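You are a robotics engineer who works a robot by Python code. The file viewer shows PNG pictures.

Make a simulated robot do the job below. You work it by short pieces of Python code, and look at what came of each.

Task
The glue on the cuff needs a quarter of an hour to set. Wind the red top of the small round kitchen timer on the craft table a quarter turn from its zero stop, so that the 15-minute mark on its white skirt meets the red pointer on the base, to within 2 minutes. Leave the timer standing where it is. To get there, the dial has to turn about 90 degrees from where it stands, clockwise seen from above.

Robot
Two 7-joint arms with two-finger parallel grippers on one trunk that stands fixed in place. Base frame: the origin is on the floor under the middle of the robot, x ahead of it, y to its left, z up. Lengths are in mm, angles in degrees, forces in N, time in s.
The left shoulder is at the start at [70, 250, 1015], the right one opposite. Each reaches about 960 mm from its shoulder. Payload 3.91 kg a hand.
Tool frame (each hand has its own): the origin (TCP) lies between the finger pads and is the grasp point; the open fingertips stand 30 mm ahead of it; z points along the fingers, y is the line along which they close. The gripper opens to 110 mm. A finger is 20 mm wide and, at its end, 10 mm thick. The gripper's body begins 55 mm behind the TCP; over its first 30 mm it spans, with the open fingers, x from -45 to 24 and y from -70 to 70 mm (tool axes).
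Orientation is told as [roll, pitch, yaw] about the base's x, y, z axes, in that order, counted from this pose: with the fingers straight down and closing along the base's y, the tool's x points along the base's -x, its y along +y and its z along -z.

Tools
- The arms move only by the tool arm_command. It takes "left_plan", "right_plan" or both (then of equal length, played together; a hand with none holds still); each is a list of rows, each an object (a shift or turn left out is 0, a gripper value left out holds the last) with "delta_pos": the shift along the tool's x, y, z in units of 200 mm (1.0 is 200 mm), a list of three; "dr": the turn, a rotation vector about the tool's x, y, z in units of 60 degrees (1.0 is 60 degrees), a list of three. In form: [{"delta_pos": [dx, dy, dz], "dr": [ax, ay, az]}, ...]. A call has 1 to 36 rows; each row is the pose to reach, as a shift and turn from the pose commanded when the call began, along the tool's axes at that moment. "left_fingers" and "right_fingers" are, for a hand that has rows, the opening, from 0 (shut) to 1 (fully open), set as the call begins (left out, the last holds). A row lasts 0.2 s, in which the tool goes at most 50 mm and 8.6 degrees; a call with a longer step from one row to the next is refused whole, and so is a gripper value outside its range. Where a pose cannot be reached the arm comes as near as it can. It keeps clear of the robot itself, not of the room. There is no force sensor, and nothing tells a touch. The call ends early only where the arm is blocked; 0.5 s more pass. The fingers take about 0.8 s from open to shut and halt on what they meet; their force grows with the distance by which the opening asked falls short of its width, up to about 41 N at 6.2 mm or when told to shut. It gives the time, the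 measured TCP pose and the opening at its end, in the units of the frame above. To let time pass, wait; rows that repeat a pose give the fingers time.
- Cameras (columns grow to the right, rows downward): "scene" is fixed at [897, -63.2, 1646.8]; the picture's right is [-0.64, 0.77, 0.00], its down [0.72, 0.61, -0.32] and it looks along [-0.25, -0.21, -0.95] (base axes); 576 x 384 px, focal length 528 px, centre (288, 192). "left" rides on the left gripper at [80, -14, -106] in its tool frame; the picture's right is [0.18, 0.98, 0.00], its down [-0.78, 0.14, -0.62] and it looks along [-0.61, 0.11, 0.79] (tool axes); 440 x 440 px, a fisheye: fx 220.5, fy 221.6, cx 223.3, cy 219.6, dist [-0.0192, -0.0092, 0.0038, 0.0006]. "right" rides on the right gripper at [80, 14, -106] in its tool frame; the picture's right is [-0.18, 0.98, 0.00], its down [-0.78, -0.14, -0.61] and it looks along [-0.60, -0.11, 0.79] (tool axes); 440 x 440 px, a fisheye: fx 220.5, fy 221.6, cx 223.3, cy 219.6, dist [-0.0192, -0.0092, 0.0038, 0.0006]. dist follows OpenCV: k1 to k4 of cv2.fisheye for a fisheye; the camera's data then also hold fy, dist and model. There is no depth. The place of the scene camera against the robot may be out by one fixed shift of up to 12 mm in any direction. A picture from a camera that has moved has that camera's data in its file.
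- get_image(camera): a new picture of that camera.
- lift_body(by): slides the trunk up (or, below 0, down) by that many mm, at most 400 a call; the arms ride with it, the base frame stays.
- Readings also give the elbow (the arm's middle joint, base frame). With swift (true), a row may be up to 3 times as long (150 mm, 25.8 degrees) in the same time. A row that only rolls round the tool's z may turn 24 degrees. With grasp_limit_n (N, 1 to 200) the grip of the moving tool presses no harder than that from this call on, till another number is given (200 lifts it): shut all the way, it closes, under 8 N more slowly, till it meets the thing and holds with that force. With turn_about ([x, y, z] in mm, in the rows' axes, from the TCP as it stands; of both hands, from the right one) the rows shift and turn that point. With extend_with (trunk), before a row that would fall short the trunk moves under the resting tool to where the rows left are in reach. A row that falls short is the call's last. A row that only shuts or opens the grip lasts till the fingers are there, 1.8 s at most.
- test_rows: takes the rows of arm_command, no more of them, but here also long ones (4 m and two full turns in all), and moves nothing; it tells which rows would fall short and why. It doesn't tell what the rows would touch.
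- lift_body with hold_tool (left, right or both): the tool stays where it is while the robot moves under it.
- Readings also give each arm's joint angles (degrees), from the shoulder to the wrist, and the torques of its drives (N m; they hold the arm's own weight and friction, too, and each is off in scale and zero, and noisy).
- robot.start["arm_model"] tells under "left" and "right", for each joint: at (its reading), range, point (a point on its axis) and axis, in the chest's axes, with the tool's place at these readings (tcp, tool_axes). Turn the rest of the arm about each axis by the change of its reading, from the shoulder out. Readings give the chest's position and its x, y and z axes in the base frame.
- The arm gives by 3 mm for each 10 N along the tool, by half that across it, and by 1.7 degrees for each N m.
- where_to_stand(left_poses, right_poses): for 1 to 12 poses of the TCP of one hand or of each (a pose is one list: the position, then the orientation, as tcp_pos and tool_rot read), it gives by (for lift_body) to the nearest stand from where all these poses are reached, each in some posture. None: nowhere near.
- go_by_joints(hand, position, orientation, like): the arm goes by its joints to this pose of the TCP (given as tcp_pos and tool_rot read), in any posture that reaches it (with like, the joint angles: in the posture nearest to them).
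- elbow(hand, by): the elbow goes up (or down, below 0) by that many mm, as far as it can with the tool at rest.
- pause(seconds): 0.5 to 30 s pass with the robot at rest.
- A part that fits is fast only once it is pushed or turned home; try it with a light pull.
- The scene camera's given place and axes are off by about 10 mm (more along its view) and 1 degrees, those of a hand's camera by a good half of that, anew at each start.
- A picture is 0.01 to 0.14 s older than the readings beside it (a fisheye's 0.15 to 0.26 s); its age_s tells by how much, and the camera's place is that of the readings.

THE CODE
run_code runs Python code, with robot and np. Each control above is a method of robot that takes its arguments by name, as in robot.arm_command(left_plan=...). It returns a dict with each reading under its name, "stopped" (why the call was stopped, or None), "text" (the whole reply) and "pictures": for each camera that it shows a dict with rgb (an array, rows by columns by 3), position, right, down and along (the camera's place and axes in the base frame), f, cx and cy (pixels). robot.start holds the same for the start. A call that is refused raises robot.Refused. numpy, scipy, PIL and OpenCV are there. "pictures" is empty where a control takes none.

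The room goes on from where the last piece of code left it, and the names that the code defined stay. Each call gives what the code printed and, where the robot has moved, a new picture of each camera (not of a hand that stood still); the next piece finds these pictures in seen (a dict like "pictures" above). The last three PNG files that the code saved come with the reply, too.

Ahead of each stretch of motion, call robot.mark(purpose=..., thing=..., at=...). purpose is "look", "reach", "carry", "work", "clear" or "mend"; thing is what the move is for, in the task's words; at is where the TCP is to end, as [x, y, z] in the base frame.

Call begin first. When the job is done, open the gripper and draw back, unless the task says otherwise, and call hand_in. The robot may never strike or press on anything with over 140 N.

Request:
begin()

```text
The code runs in /workdir/runs/start0.
clock: 0.0
left_tcp_pos: [532.9, 82.7, 1022.5]
left_tool_rot: [0.1, 0.1, 0.0]
left_width: 110.0
left_joint angles: [94.8, 25.3, -65.5, 99.7, 99.3, -115.2, 77.4]
left_joint torques: [23.46, -0.26, 9.97, -1.62, -0.23, -0.12, 0.2]
left_elbow: [438.1, 404.2, 1054.1]
right_tcp_pos: [575.7, -393.8, 968.6]
right_tool_rot: [0.1, 0.0, 0.0]
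right_width: 110.2
right_joint angles: [84.3, 58.4, -60.0, 97.0, 89.8, -115.2, 37.7]
right_joint torques: [19.15, 3.01, 8.72, 1.64, 0.01, -0.2, 0.34]
right_elbow: [294.3, -580.8, 1002.1]
trunk travel left (down, up): [-450.0, 490.0]
chest position: [4.8, -1.4, 1014.9]
chest axes: [[1.0, -0.0002, -0.004], [0.0002, 1.0, 0.001], [0.004, -0.001, 1.0]]
at 0 s; pictures: scene, right, left
```

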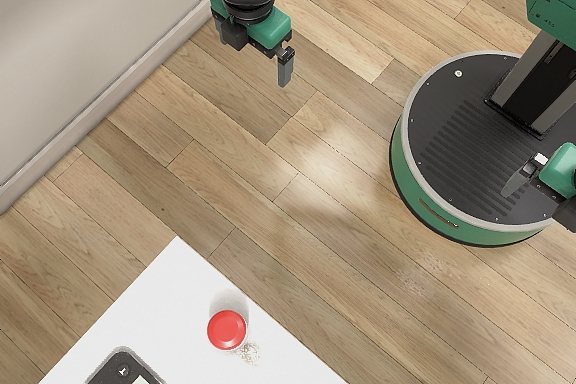

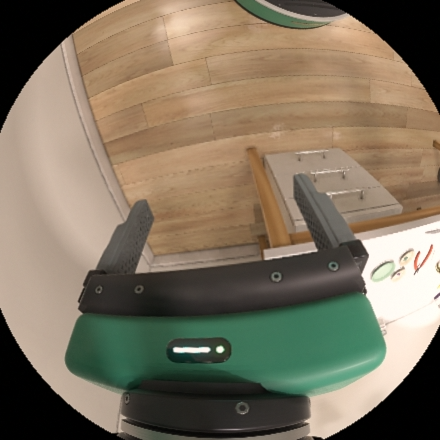

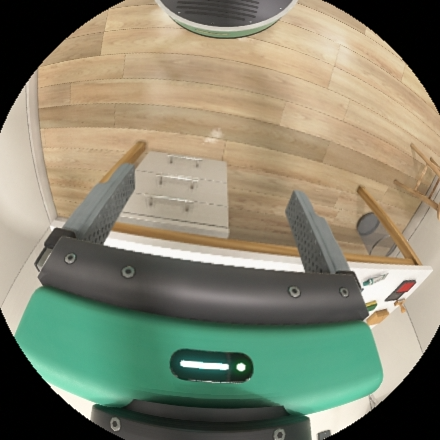

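```python
from PIL import Image
import cv2
print(robot.start.keys())
P=robot.start['pictures']
for k,v in P.items():
    print(k,{a:(b if a!='rgb' else b.shape) for a,b in v.items()})
print(robot.start['arm_model'])
im=Image.fromarray(P['scene']['rgb'])
im.crop((180,270,300,384)).resize((960,912),Image.BICUBIC).save('a.png')
im.resize((1440,960),Image.BICUBIC).save('b.png')
Image.fromarray(P['right']['rgb']).resize((1100,1100),Image.BICUBIC).save('c.png')
```

```text
dict_keys(['stopped', 'text', 'clock', 'left_tcp_pos', 'left_tool_rot', 'left_width', 'left_joint angles', 'left_joint torques', 'left_elbow', 'right_tcp_pos', 'right_tool_rot', 'right_width', 'right_joint angles', 'right_joint torques', 'right_elbow', 'trunk travel left (down, up)', 'chest position', 'chest axes', 'pictures', 'arm_model'])
scene {'position': array([ 897. ,  -63.2, 1646.8]), 'right': array([-0.6432,  0.7657,  0.    ]), 'down': array([ 0.7244,  0.6085, -0.3238]), 'along': array([-0.248 , -0.2083, -0.9461]), 'f': 527.5, 'cx': 288.0, 'cy': 192.0, 'age_s': 0.074, 'rgb': (384, 576, 3)}
right {'position': array([ 494.1, -379.2, 1074.3]), 'right': array([ 0.1776,  0.9841, -0.    ]), 'down': array([ 0.7766, -0.1401,  0.6142]), 'along': array([ 0.6045, -0.1091, -0.7892]), 'f': 220.5, 'cx': 223.3, 'cy': 219.6, 'fy': 221.6, 'dist': array([-0.0192, -0.0092,  0.0038,  0.0006]), 'model': 'fisheye', 'age_s': 0.189, 'rgb': (440, 440, 3)}
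left {'position': array([ 452.8,   66.6, 1127.8]), 'right': array([-1.781e-01,  9.841e-01,  7.000e-04]), 'down': array([0.7759, 0.1399, 0.6152]), 'along': array([ 0.6052,  0.1101, -0.7884]), 'f': 220.5, 'cx': 223.3, 'cy': 219.6, 'fy': 221.6, 'dist': array([-0.0192, -0.0092,  0.0038,  0.0006]), 'model': 'fisheye', 'age_s': 0.23, 'rgb': (440, 440, 3)}
{'left': {'at': [94.77, 25.28, -65.49, 99.72, 99.32, -115.23, 77.45], 'range': [[-66.0, 170.0], [-23.0, 147.0], [-147.0, 147.0], [2.0, 144.0], [-164.0, 164.0], [-115.0, 115.0], [-172.0, 172.0]], 'point': [[65.9, 175.4, 0.4], [65.9, 251.0, 0.3], [174.0, 302.3, 9.7], [433.2, 405.5, 40.6], [475.1, 306.6, 94.4], [523.9, 84.5, 202.2], [524.3, 84.5, 147.2]], 'axis': [[0.0, -1.0, 0.001], [-0.0871, 0.001, 0.9962], [-0.9008, -0.4272, -0.0783], [0.2558, -0.376, -0.8906], [-0.1939, 0.8826, -0.4283], [-0.976, -0.2177, -0.0066], [-0.0069, 0.0007, 1.0]], 'slides': [False, False, False, False, False, False, False], 'tcp': [525.2, 84.4, 12.2], 'tool_axes': [[-1.0, -0.0004, -0.0069], [-0.0004, 1.0, -0.0007], [0.0069, -0.0007, -1.0]]}, 'right': {'at': [84.34, 58.4, -59.99, 96.96, 89.84, -115.23, 37.68], 'range': [[-66.0, 170.0], [-23.0, 147.0], [-147.0, 147.0], [2.0, 144.0], [-164.0, 164.0], [-115.0, 115.0], [-172.0, 172.0]], 'point': [[65.9, -173.4, 0.8], [65.9, -249.0, 0.9], [128.5, -351.2, -5.0], [290.2, -580.6, -10.1], [386.8, -530.8, 41.0], [566.1, -391.4, 149.3], [566.5, -391.5, 94.3]], 'axis': [[0.0, -1.0, 0.001], [-0.0945, -0.001, -0.9955], [0.5217, -0.8518, -0.0487], [-0.3422, -0.2611, 0.9026], [0.7126, 0.554, 0.4304], [0.6115, -0.7912, 0.006], [0.0073, -0.0019, -1.0]], 'slides': [False, False, False, False, False, False, False], 'tcp': [567.5, -391.8, -40.7], 'tool_axes': [[-1.0, -0.0004, -0.0073], [-0.0004, 1.0, -0.0019], [0.0073, -0.0019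, -1.0]]}}
at 0 s; pictures: a.png, b.png, c.png
```

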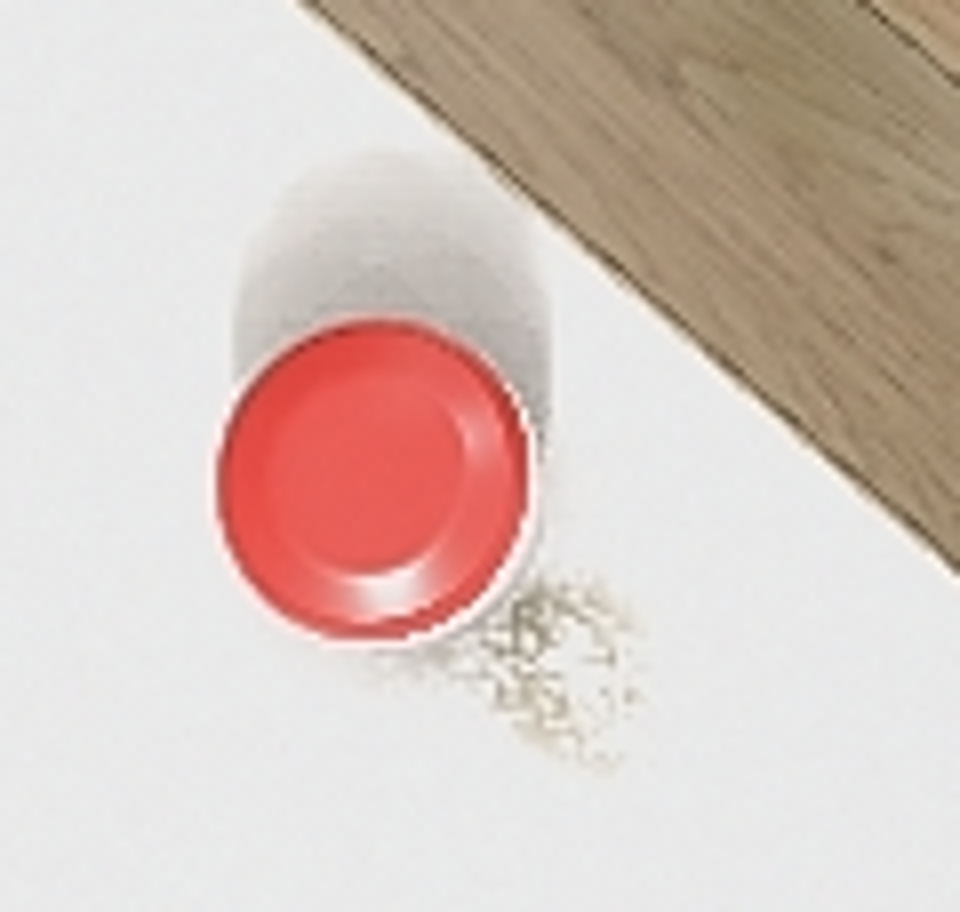

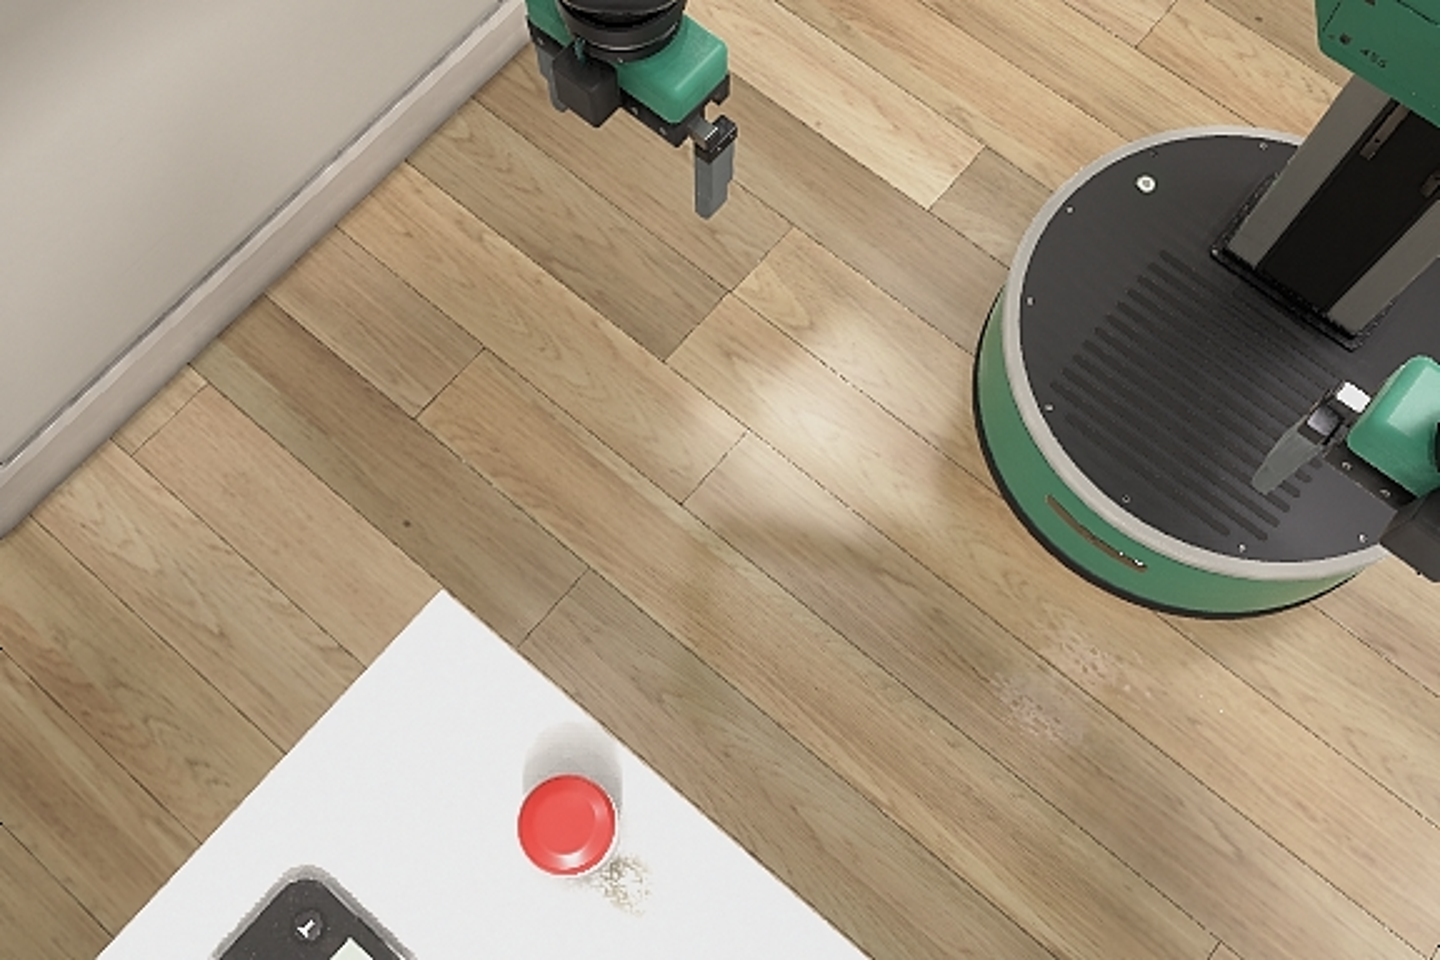

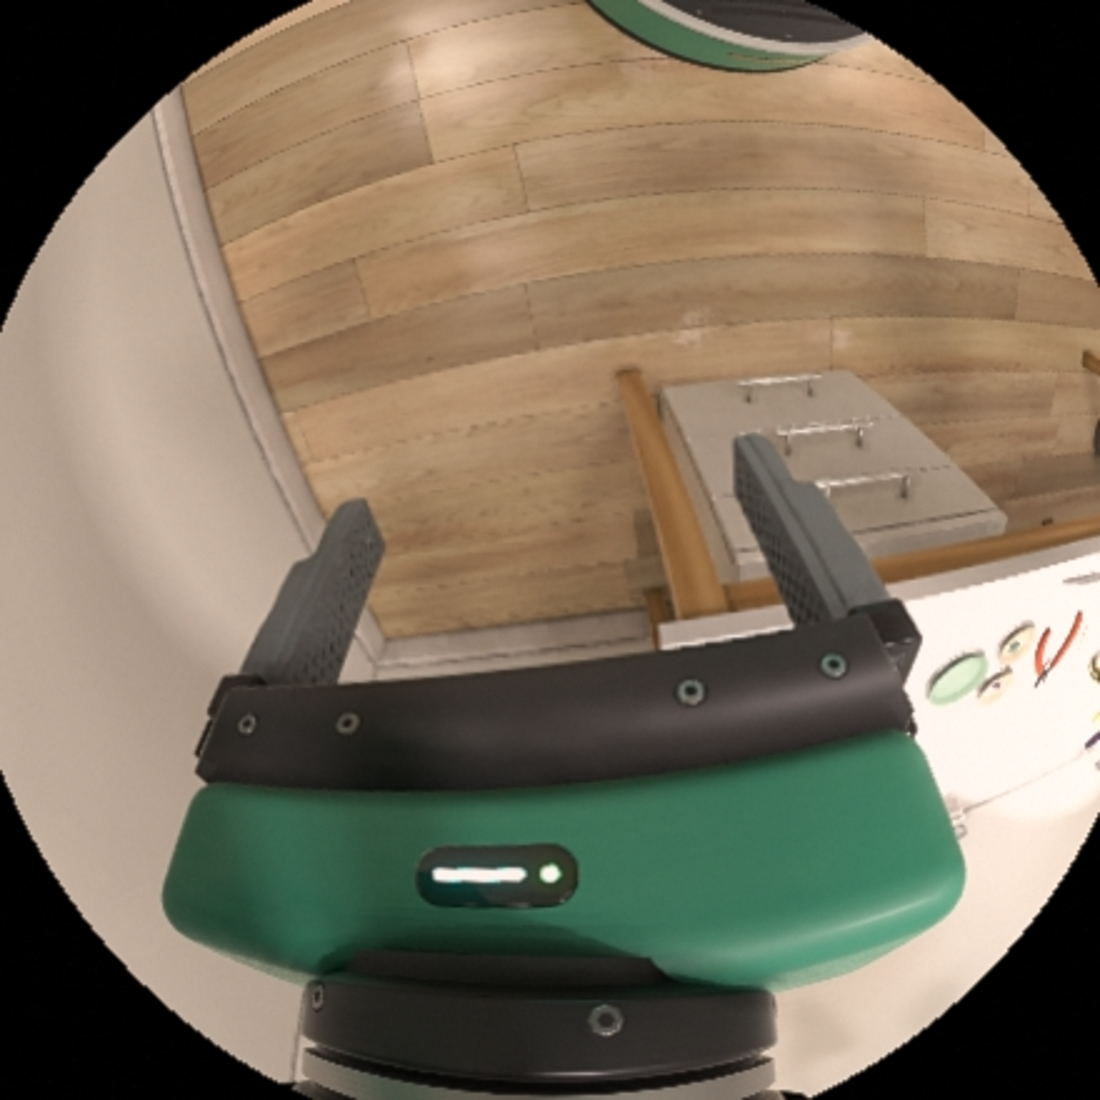

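```python
from scipy.spatial.transform import Rotation as Rot
def ray(c,u,v):
    if c.get('model')=='fisheye':
        K=np.array([[c['f'],0,c['cx']],[0,c['fy'],c['cy']],[0,0,1.]])
        xd=(u-c['cx'])/c['f']; yd=(v-c['cy'])/c['fy']; td=np.hypot(xd,yd); k=c['dist']; t=td
        for _ in range(30):
            f=t*(1+k[0]*t**2+k[1]*t**4+k[2]*t**6+k[3]*t**8)-td
            df=1+3*k[0]*t**2+5*k[1]*t**4+7*k[2]*t**6+9*k[3]*t**8
            t-=f/df
        d=np.sin(t)*(xd*c['right']+yd*c['down'])/max(td,1e-9)+np.cos(t)*c['along']
    else:
        d=c['along']+(u-c['cx'])/c['f']*c['right']+(v-c['cy'])/c['f']*c['down']
    return np.array(c['position'],float),d/np.linalg.norm(d)
def proj(c,p):
    p=np.atleast_2d(p)-c['position']; x=p@c['right']; y=p@c['down']; z=p@c['along']
    if c.get('model')=='fisheye':
        r=np.hypot(x,y); t=np.arctan2(r,z); k=c['dist']
        td=t*(1+k[0]*t**2+k[1]*t**4+k[2]*t**6+k[3]*t**8)
        return np.stack([c['cx']+c['f']*td*x/r,c['cy']+c['fy']*td*y/r],-1)
    return np.stack([c['cx']+c['f']*x/z,c['cy']+c['f']*y/z],-1)
def tri(rays):
    A=np.zeros((3,3));b=np.zeros(3)
    for o,d in rays:
        M=np.eye(3)-np.outer(d,d);A+=M;b+=M@o
    p=np.linalg.solve(A,b)
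    return p,[np.linalg.norm(np.cross(p-o,d)) for o,d in rays]
def onz(c,u,v,z):
    o,d=ray(c,u,v);return o+d*(z-o[2])/d[2]
def crop(c,box,s,name):
    im=Image.fromarray(c['rgb']).crop(box); im.resize((im.width*s,im.height*s),Image.BICUBIC).save(name)
crop(P['right'],(240,200,440,350),6,'a.png')
crop(P['left'],(30,130,240,280),6,'b.png')
crop(P['left'],(280,160,440,350),6,'c.png')
print(tri([ray(P['scene'],177,236),ray(P['right'],264,258)]))
```

```text
(array([ 849.84468056, -354.26389639,  761.6683099 ]), [np.float64(1.2054961666984723), np.float64(1.2054961666985056)])
at 0 s; pictures: a.png, b.png, c.png
```

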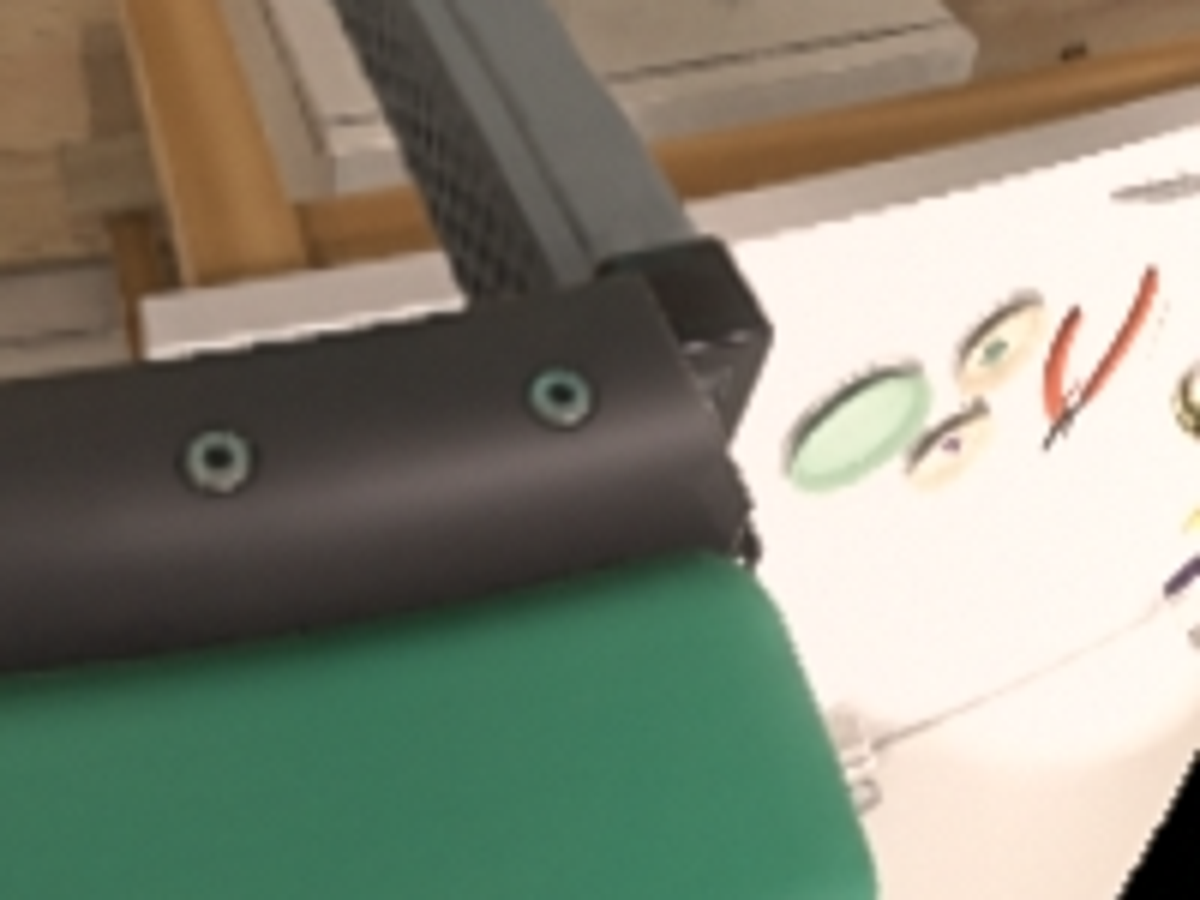

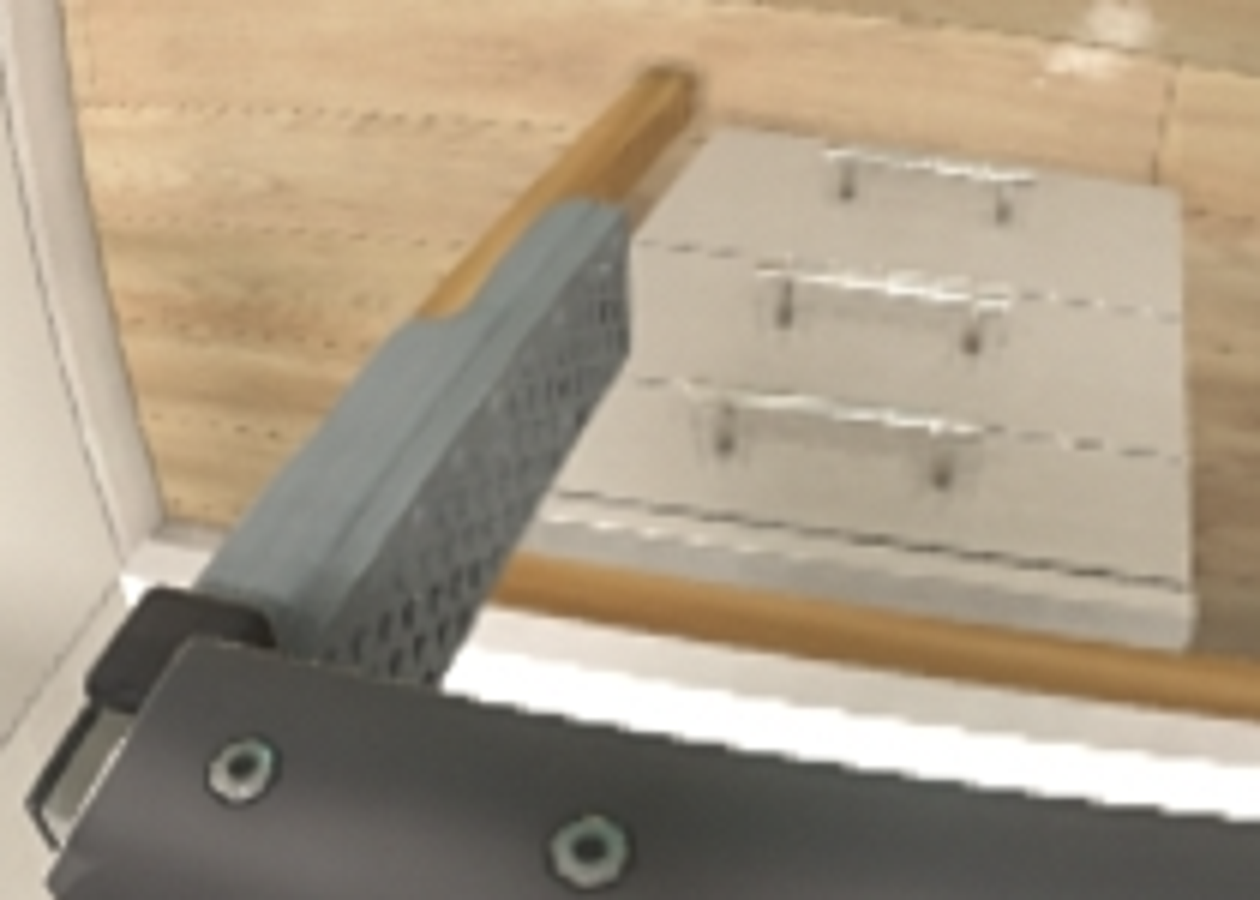

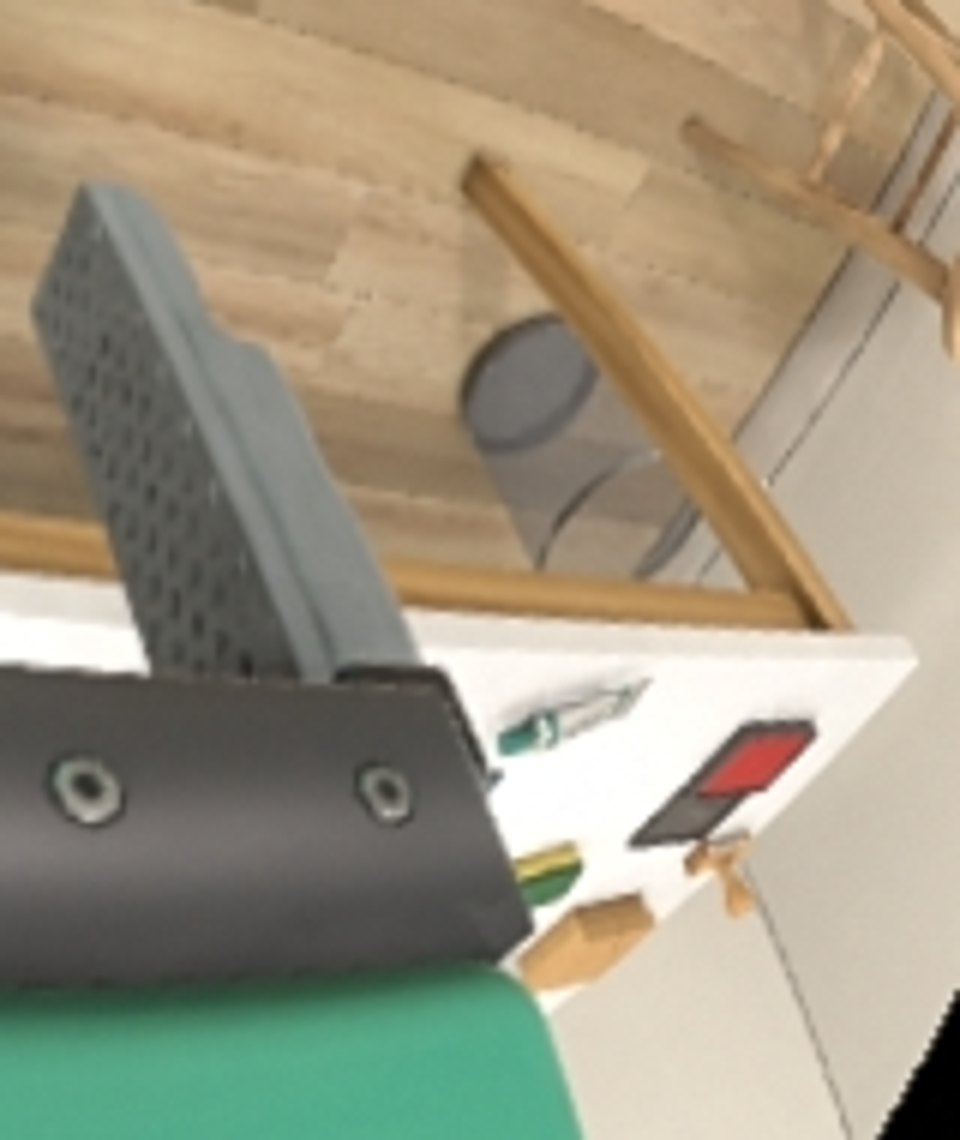

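```python
print(tri([ray(P['scene'],177,236),ray(P['right'],264.5,258.2),ray(P['left'],50.3,226.3)]))
print(tri([ray(P['right'],264.5,258.2),ray(P['left'],50.3,226.3)]))
for z in (760,790,810): print(z,onz(P['scene'],226.6,329.8,z),onz(P['scene'],246.2,329.8,z))
R0=np.diag([-1.,1,-1])
def Rof(rpy): return Rot.from_euler('xyz',rpy,degrees=True).as_matrix()@R0
def rpyof(R): return Rot.from_matrix(R@R0.T).as_euler('xyz',degrees=True)
for tilt in (0,20,30,40,45,50,60,75):
    poses=[[911,-180,810,0,-tilt,y] for y in (50,27,5,-18,-40)]
    try:
        r=robot.where_to_stand(right_poses=poses); print(tilt,r['text'] if isinstance(r,dict) else r)
    except Exception as e: print(tilt,e)
for tilt in (70,80,90):
    r=robot.where_to_stand(left_poses=[[900,-174,780,0,-tilt,-27]]); print('left',tilt,r['text'] if isinstance(r,dict) else r)
```

```text
(array([ 846.85051412, -355.24879617,  763.32980899]), [np.float64(3.73683115408882), np.float64(1.9336537524007076), np.float64(4.978578825612402)])
(array([ 841.13662443, -354.81913797,  767.7268715 ]), [np.float64(2.2498071120525114), np.float64(2.249807112052574)])
760 [ 910.85573544 -182.33591876  760.        ] [ 890.29311159 -157.85706135  760.        ]
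790 [ 910.38700285 -178.30561027  790.        ] [ 890.52000226 -154.65486035  790.        ]
810 [ 910.07451446 -175.61873795  810.        ] [ 890.67126272 -152.52005969  810.        ]
0 by: None
20 by: None
30 by: None
40 by: None
45 by: None
50 by: None
60 by: None
75 by: -100.0
left 70 by: None
left 80 by: None
left 90 by: None
at 0 s; pictures: scene
```

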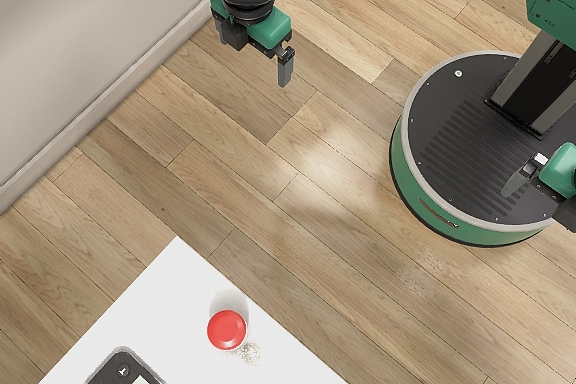

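```python
from scipy.optimize import least_squares
AM=robot.start['arm_model']
def fk(hand,q,full=False):
    m=AM[hand]; Rm=np.eye(3); t=np.zeros(3); pts=[]
    for i in range(7):
        a=np.array(m['axis'][i]);a=a/np.linalg.norm(a);p=np.array(m['point'][i])
        pts.append(Rm@p+t)
        Ri=Rot.from_rotvec(a*np.radians(q[i]-m['at'][i])).as_matrix()
        t=Rm@(p-Ri@p)+t; Rm=Rm@Ri
    tcp=Rm@np.array(m['tcp'])+t; Rt=Rm@np.array(m['tool_axes']).T
    return (tcp,Rt,pts) if full else (tcp,Rt)
m=AM['right']; pts=np.array(m['point'])
print(np.linalg.norm(pts[3]-pts[1]),np.linalg.norm(pts[5]-pts[3]),np.linalg.norm(pts[5]-np.array(m['tcp'])))
for e in (2,10,20,30,40):
    q=list(m['at']);q[3]=e
    _,_,pp=fk('right',q,True);print(e,np.linalg.norm(pp[5]-pp[1]))
for tilt in (30,40,50,60,70,80,90):
    row=[]
    for y in (65,50,35,20,5,-10,-25,-40,-55):
        r=robot.where_to_stand(right_poses=[[911,-178,810,0,-tilt,y]]); row.append(r.get('by'))
    print(tilt,row)
```

```text
400.48726571515357 370.57497217162415 190.00557886546386
2 770.6041278668863
10 770.5821786937161
20 765.2851350022986
30 754.1728605355333
40 737.3303346043207
30 [None, None, None, None, None, None, None, None, None]
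40 [None, None, None, 0.0, 0.0, 0.0, None, None, None]
50 [None, None, 0.0, 0.0, 0.0, 0.0, 0.0, None, None]
60 [None, None, -100.0, -100.0, -100.0, -100.0, -100.0, None, None]
70 [None, -100.0, -100.0, -100.0, -100.0, -100.0, -100.0, -100.0, None]
80 [None, -100.0, -100.0, -100.0, -100.0, -100.0, -100.0, -100.0, None]
90 [None, -200.0, -200.0, -200.0, -200.0, -200.0, -200.0, -200.0, None]
at 0 s; pictures: scene
```

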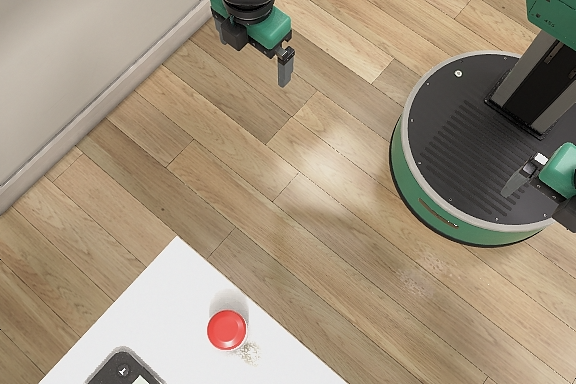

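```python
def rows_for(p0,Rs,poses):
    out=[]
    for p,R in poses:
        d=Rs.T@(np.array(p,float)-p0)/200
        rv=Rot.from_matrix(Rs.T@R).as_rotvec(degrees=True)/60
        out.append({'delta_pos':[float(x) for x in d],'dr':[float(x) for x in rv]})
    return out
cur_p=np.array(robot.start['right_tcp_pos']);cur_R=Rof(robot.start['right_tool_rot'])
T=np.array([911,-178,810.])
for tilt in (45,50,55,60):
    Rg=Rof([0,-tilt,50])
    poses=[(T-100*Rg[:,2],Rg),(T,Rg)]+[(T,Rof([0,-tilt,y])) for y in (35,20,5,-10,-25,-40,-45)]
    r=robot.test_rows(right_plan=rows_for(cur_p,cur_R,poses)); print(tilt,r['text'],'\n')
```

```text
45 every row is in reach 

50 every row is in reach 

55 every row is in reach 

60 every row is in reach
at 0 s; pictures: scene
```

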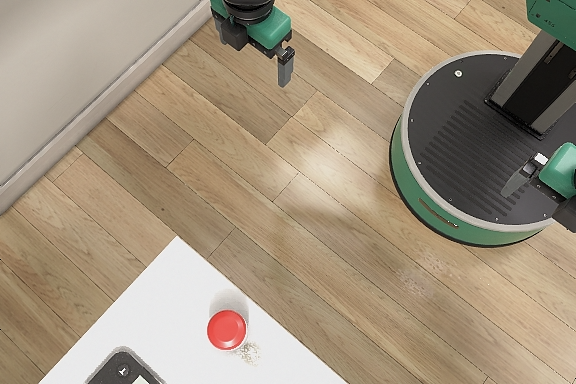

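```python
from scipy.spatial.transform import Slerp
def ease(n):
    t=np.arange(1,n+1)/n
    return 0.5*(t+ (t-np.sin(2*np.pi*t)/(2*np.pi)))*0+ (t-0.8*np.sin(2*np.pi*t)/(2*np.pi))
def line(p0,Ra,p1,Rb,n):
    sl=Slerp([0,1],Rot.from_matrix([Ra,Rb]))
    return [(p0+(p1-p0)*s,sl(min(s,1)).as_matrix()) for s in ease(n)]
def steps(p0,Ra,poses):
    dp=[];dr=[]
    for p,R in poses:
        dp.append(np.linalg.norm(p-p0));dr.append(np.degrees(Rot.from_matrix(Ra.T@R).magnitude()));p0,Ra=p,R
    return max(dp),max(dr)
def show(r):
    for k in ('stopped','clock','right_tcp_pos','right_tool_rot','right_width','right_joint angles','right_joint torques','right_elbow','chest position'): print(k,r.get(k))
Rg=Rof([0,-50,50]); pre=T-110*Rg[:,2]
poses=line(cur_p,cur_R,pre,Rg,16); print(pre,steps(cur_p,cur_R,poses))
rows=rows_for(cur_p,cur_R,poses)
print(robot.test_rows(right_plan=rows)['text'])
robot.mark(purpose='reach',thing='red top of the kitchen timer',at=[float(x) for x in pre])
r=robot.arm_command(right_plan=rows); show(r)
cur_p,cur_R=pre,Rg
c1=robot.get_image(camera='right')['pictures']['right']
print(proj(c1,T))
Image.fromarray(c1['rgb']).resize((1100,1100),Image.BICUBIC).save('a.png')
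```

```text
[ 856.83557358 -242.55064977  880.70663707] (np.float64(36.82847063913207), np.float64(7.732303097623811))
every row is in reach
stopped None
clock 3.9
right_tcp_pos [856.4, -242.6, 880.4]
right_tool_rot [0.1, -49.5, 50.1]
right_width 110.2
right_joint angles [74.5, 31.8, -56.1, 56.7, 91.9, -61.1, -36.4]
right_joint torques [28.22, 4.42, 7.97, 6.02, 0.36, 0.49, 0.35]
right_elbow [410.5, -445.9, 933.0]
chest position [3.7, -0.7, 1013.1]
[[222.32259936 154.1207186 ]]
at 4 s; pictures: scene, right, a.png
```

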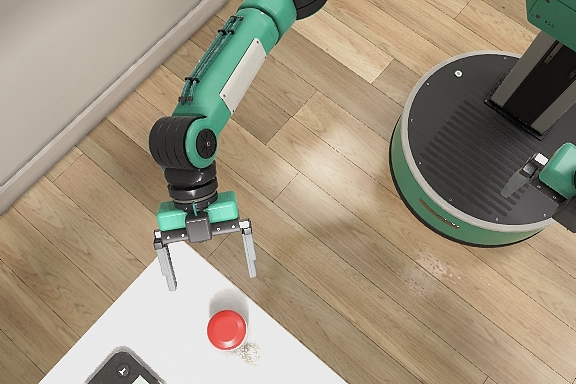

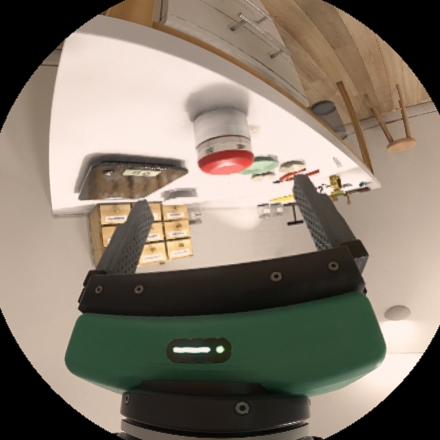

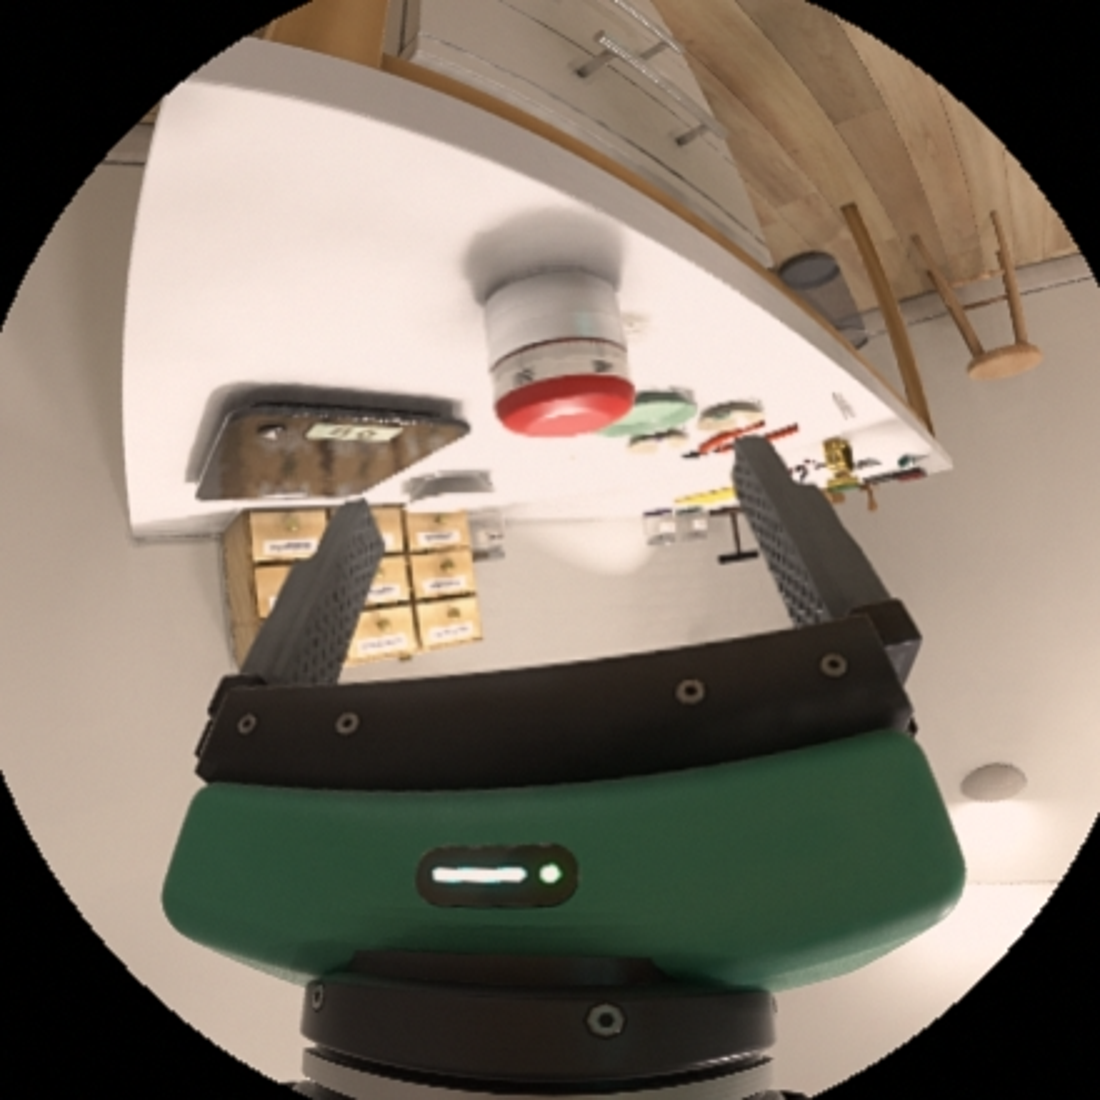

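```python
def avg(cam,n=6):
    cs=[robot.get_image(camera=cam)['pictures'][cam] for _ in range(n)]
    c=dict(cs[-1]); c['rgb']=np.mean([x['rgb'].astype(np.float32) for x in cs],0); return c
def rect(c,target,half=50,N=1000):
    o=np.array(c['position'],float); a=np.array(target,float)-o; D=np.linalg.norm(a); a/=D
    rt=np.cross(a,[0,0,1.]);rt/=np.linalg.norm(rt);dn=np.cross(a,rt)
    g=(np.arange(N)-N/2+.5)/N*2*half
    X,Y=np.meshgrid(g,g)
    pts=np.array(target)+X[...,None]*rt+Y[...,None]*dn
    uv=proj(c,pts.reshape(-1,3)).reshape(N,N,2).astype(np.float32)
    img=cv2.remap(c['rgb'].astype(np.float32),uv[...,0],uv[...,1],cv2.INTER_CUBIC)
    v=dict(position=o,right=rt,down=dn,along=a,f=D*N/(2*half),cx=N/2-.5,cy=N/2-.5,rgb=np.clip(img,0,255).astype(np.uint8))
    return v
c1=avg('right')
v1=rect(c1,[911,-178,795],55,1100); Image.fromarray(v1['rgb']).save('a.png')
s1=avg('scene'); im=Image.fromarray(np.clip(s1['rgb'],0,255).astype(np.uint8)).crop((196,300,260,364)).resize((1024,1024),Image.BICUBIC); im.save('b.png')
print(c1['position'])
```

```text
[ 759.9 -334.1  887.9]
at 4 s; pictures: a.png, b.png
```

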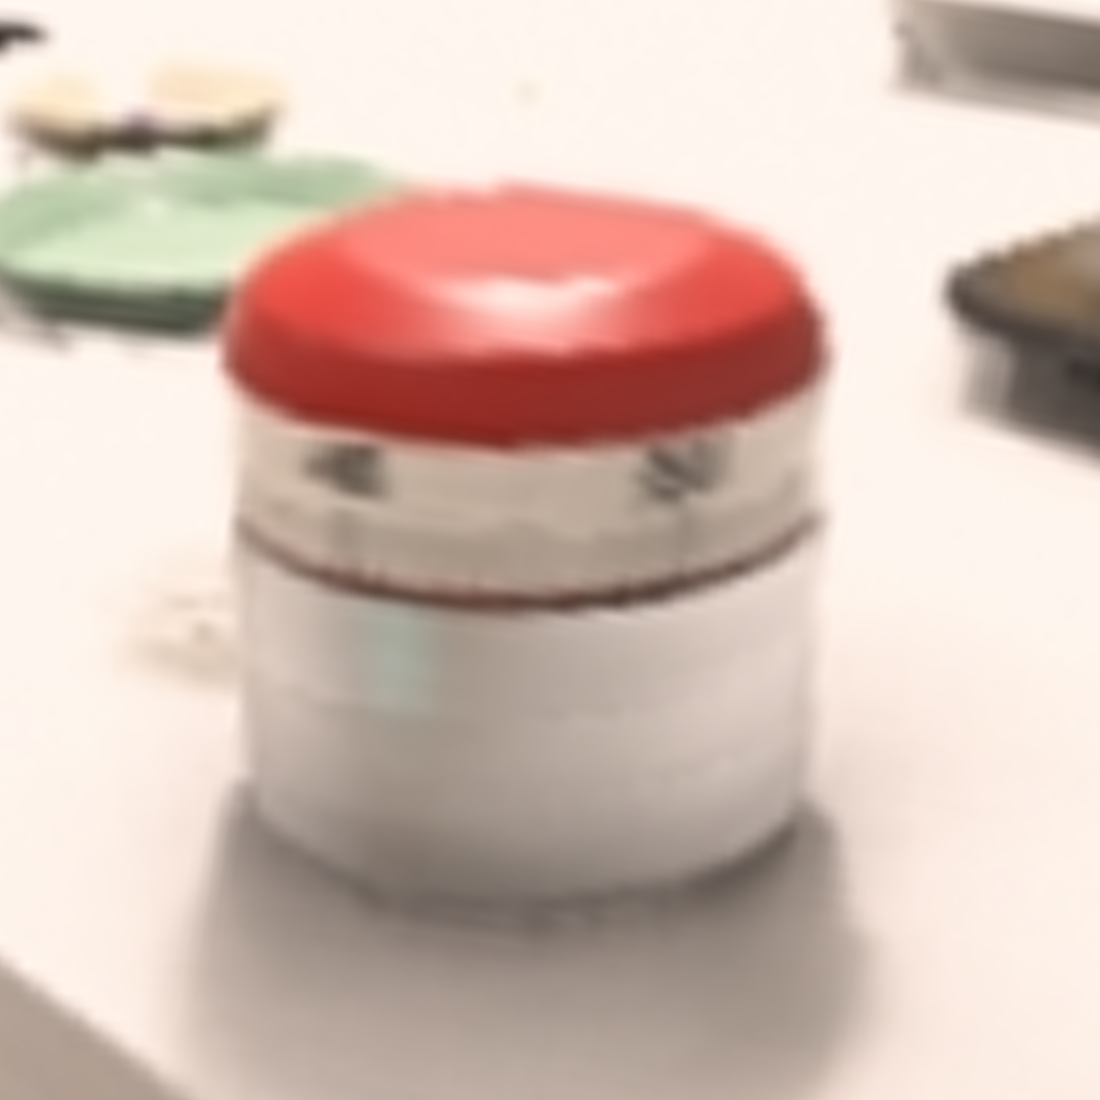

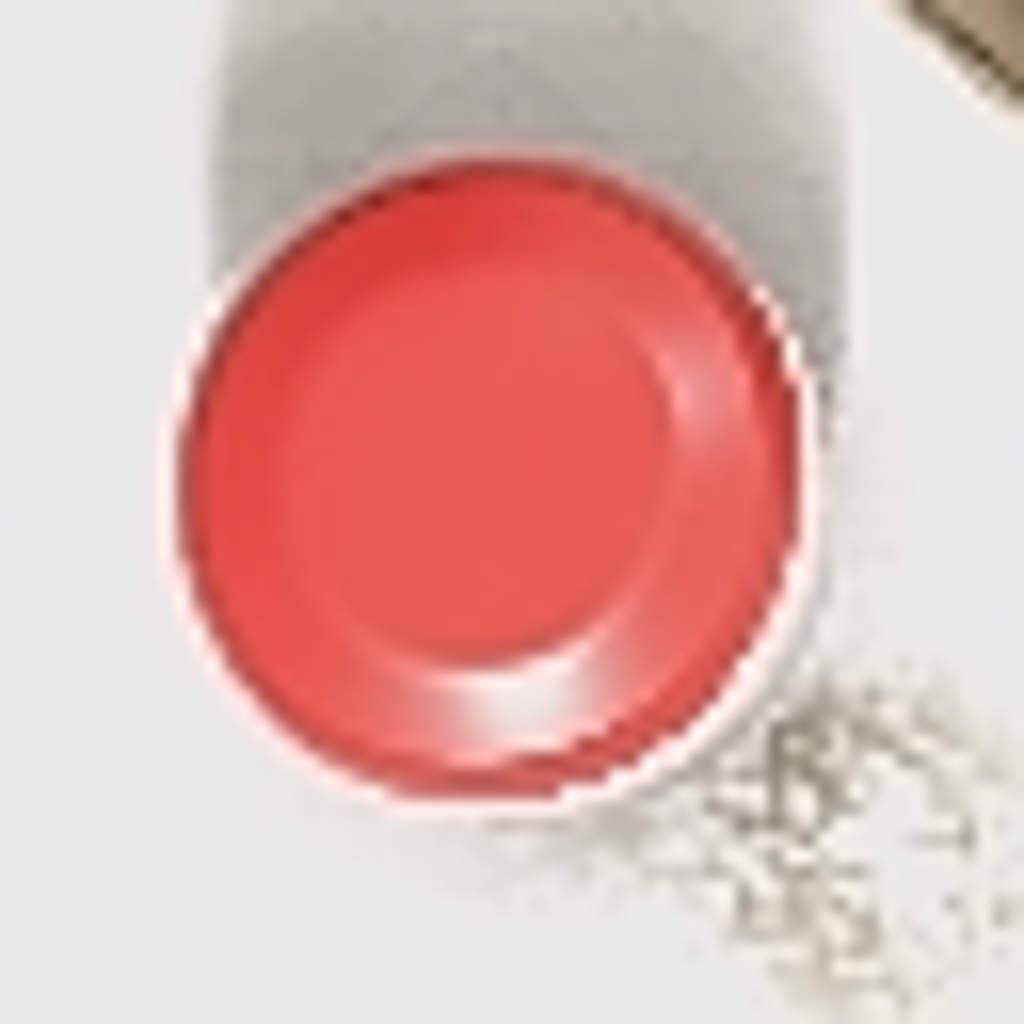

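```python
tp=np.array(r['right_tcp_pos']);tR=Rof(r['right_tool_rot'])
def overlay(c,pts,box,s,name,col=(0,255,255)):
    im=np.clip(c['rgb'],0,255).astype(np.uint8)[box[1]:box[3],box[0]:box[2]]
    im=cv2.resize(im,None,fx=s,fy=s,interpolation=cv2.INTER_CUBIC)
    for u,v in proj(c,np.array(pts)):
        cv2.circle(im,(int((u-box[0]+.5)*s),int((v-box[1]+.5)*s)),2,col,-1)
    Image.fromarray(im).save(name)
fp=[tp+tR@np.array([x,y,z]) for x in (-10,10) for y in (-55,55) for z in (30,20,10,0,-10,-20,-30)]+[tp+tR@np.array([x,y,30]) for x in (-10,10) for y in (-65,65)]
overlay(c1,fp,(80,160,370,290),5,'a.png')
overlay(s1,fp,(140,190,280,310),8,'b.png')
print(tri([ray(s1,196+490/16-.5,300+478/16-.5),ray(v1,526,345)]))
print(tri([ray(s1,196+478/16-.5,300+465/16-.5),ray(v1,526,235)]))
```

```text
(array([ 909.98140186, -175.77428504,  816.15397847]), [np.float64(0.0044837366901306465), np.float64(0.004483736690122464)])
(array([ 909.71559418, -175.99860391,  827.20114802]), [np.float64(0.08631925707133767), np.float64(0.0863192570710326)])
at 4 s; pictures: a.png, b.png
```

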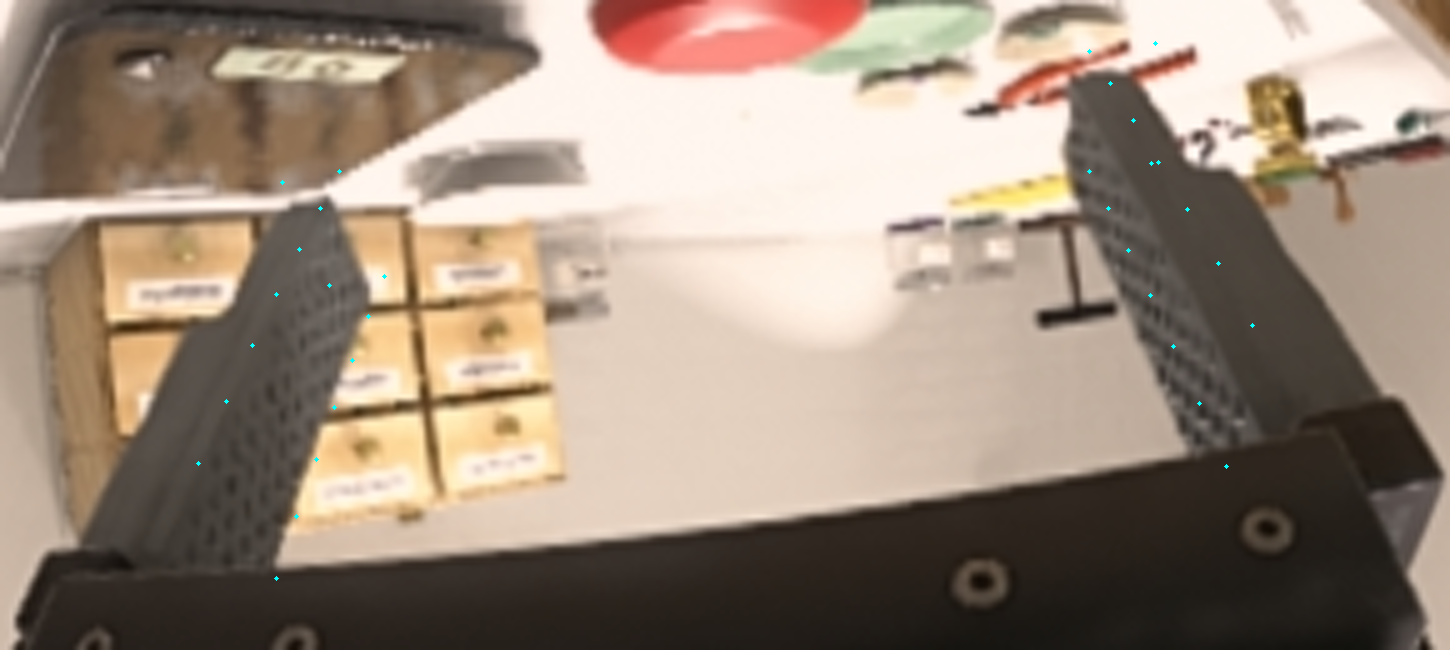

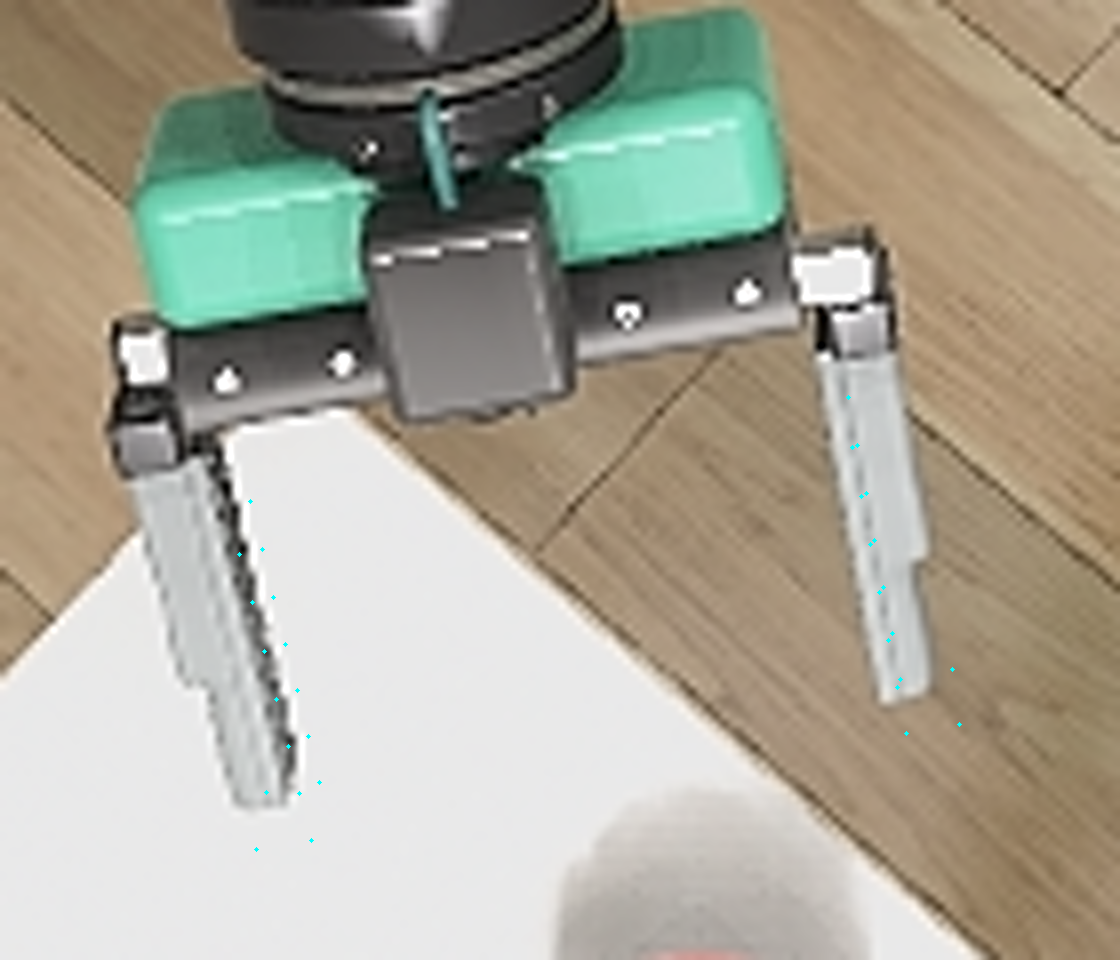

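```python
def oncyl(c,u,v,ctr,R):
    o,d=ray(c,u,v); a=d[:2]@d[:2]; q=o[:2]-ctr; b=2*q@d[:2]; cc=q@q-R*R
    t=(-b-np.sqrt(max(b*b-4*a*cc,0)))/(2*a); p=o+t*d
    return p[2],np.degrees(np.arctan2(p[1]-ctr[1],p[0]-ctr[0]))
for ctr in (np.array([910,-175.8]),np.array([913,-172.7]),np.array([915,-170.6])):
    print(ctr)
    for n,(u,v) in dict(redtop=(526,362),rim=(526,447),gap=(526,603),bottom=(526,915),tickL=(345,530),tickR=(683,535)).items():
        print('  ',n,np.round(oncyl(v1,u,v,ctr,30),1))
# table edge / corner from this view and the start views
crop({'rgb':np.clip(c1['rgb'],0,255).astype(np.uint8)},(40,5,120,65),12,'a.png')
```

```text
[ 910.  -175.8]
   redtop [ 824.5 -133.5]
   rim [ 816.9 -133.6]
   gap [ 802.4 -133.7]
   bottom [ 770.6 -133.9]
   tickL [ 807.4 -165.9]
   tickR [ 807.4 -106.3]
[ 913.  -172.7]
   redtop [ 823.1 -133.6]
   rim [ 815.3 -133.7]
   gap [ 800.4 -133.8]
   bottom [ 767.9 -134. ]
   tickL [ 805.5 -166.9]
   tickR [ 805.5 -105.7]
[ 915.  -170.6]
   redtop [ 822.1 -133.6]
   rim [ 814.2 -133.7]
   gap [ 799.1 -133.8]
   bottom [ 766.1 -134. ]
   tickL [ 804.2 -167.5]
   tickR [ 804.2 -105.2]
at 4 s; pictures: a.png
```

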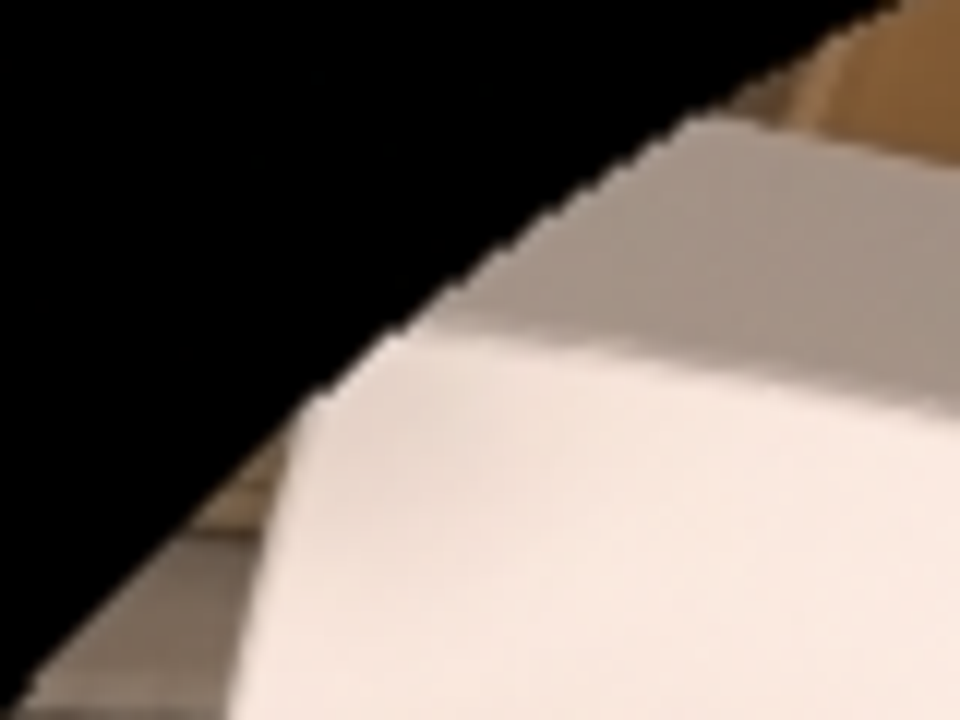

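```python
C=np.array([911.5,-171.0,816.0]); tcp_g=C-17*Rg[:,2]
poses=line(cur_p,cur_R,tcp_g,Rg,7); print(tcp_g,steps(cur_p,cur_R,poses))
turn=[(C-17*Rof([0,-50,y])[:,2]-[0,0,3],Rof([0,-50,y])) for y in (35,20,5,-10,-25,-40,-47)]
print(robot.test_rows(right_plan=rows_for(cur_p,cur_R,poses+turn))['text'])
robot.mark(purpose='reach',thing='red top of the kitchen timer',at=[float(x) for x in tcp_g])
r=robot.arm_command(right_plan=rows_for(cur_p,cur_R,poses),right_fingers=0.76); show(r)
cur_p,cur_R=tcp_g,Rg; r2=r
c2=avg('right'); s2=avg('scene')
v2=rect(c2,[911.5,-171,797],60,1200); Image.fromarray(v2['rgb']).save('a.png')
Image.fromarray(np.clip(s2['rgb'],0,255).astype(np.uint8)).crop((170,260,280,370)).resize((1100,1100),Image.BICUBIC).save('b.png')
```

```text
[ 903.1291341  -180.97600951  826.92738936] (np.float64(23.80191944896581), np.float64(7.397283921590636e-15))
every row is in reach
stopped None
clock 6.4
right_tcp_pos [901.5, -181.9, 825.8]
right_tool_rot [-0.1, -50.0, 50.2]
right_width 84.2
right_joint angles [74.6, 19.4, -55.7, 40.0, 90.6, -56.6, -44.1]
right_joint torques [31.26, 1.45, 5.98, 6.59, 0.49, 0.3, 0.35]
right_elbow [442.7, -368.0, 926.0]
chest position [3.9, -0.4, 1013.1]
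at 6 s; pictures: scene, right, a.png, b.png
```

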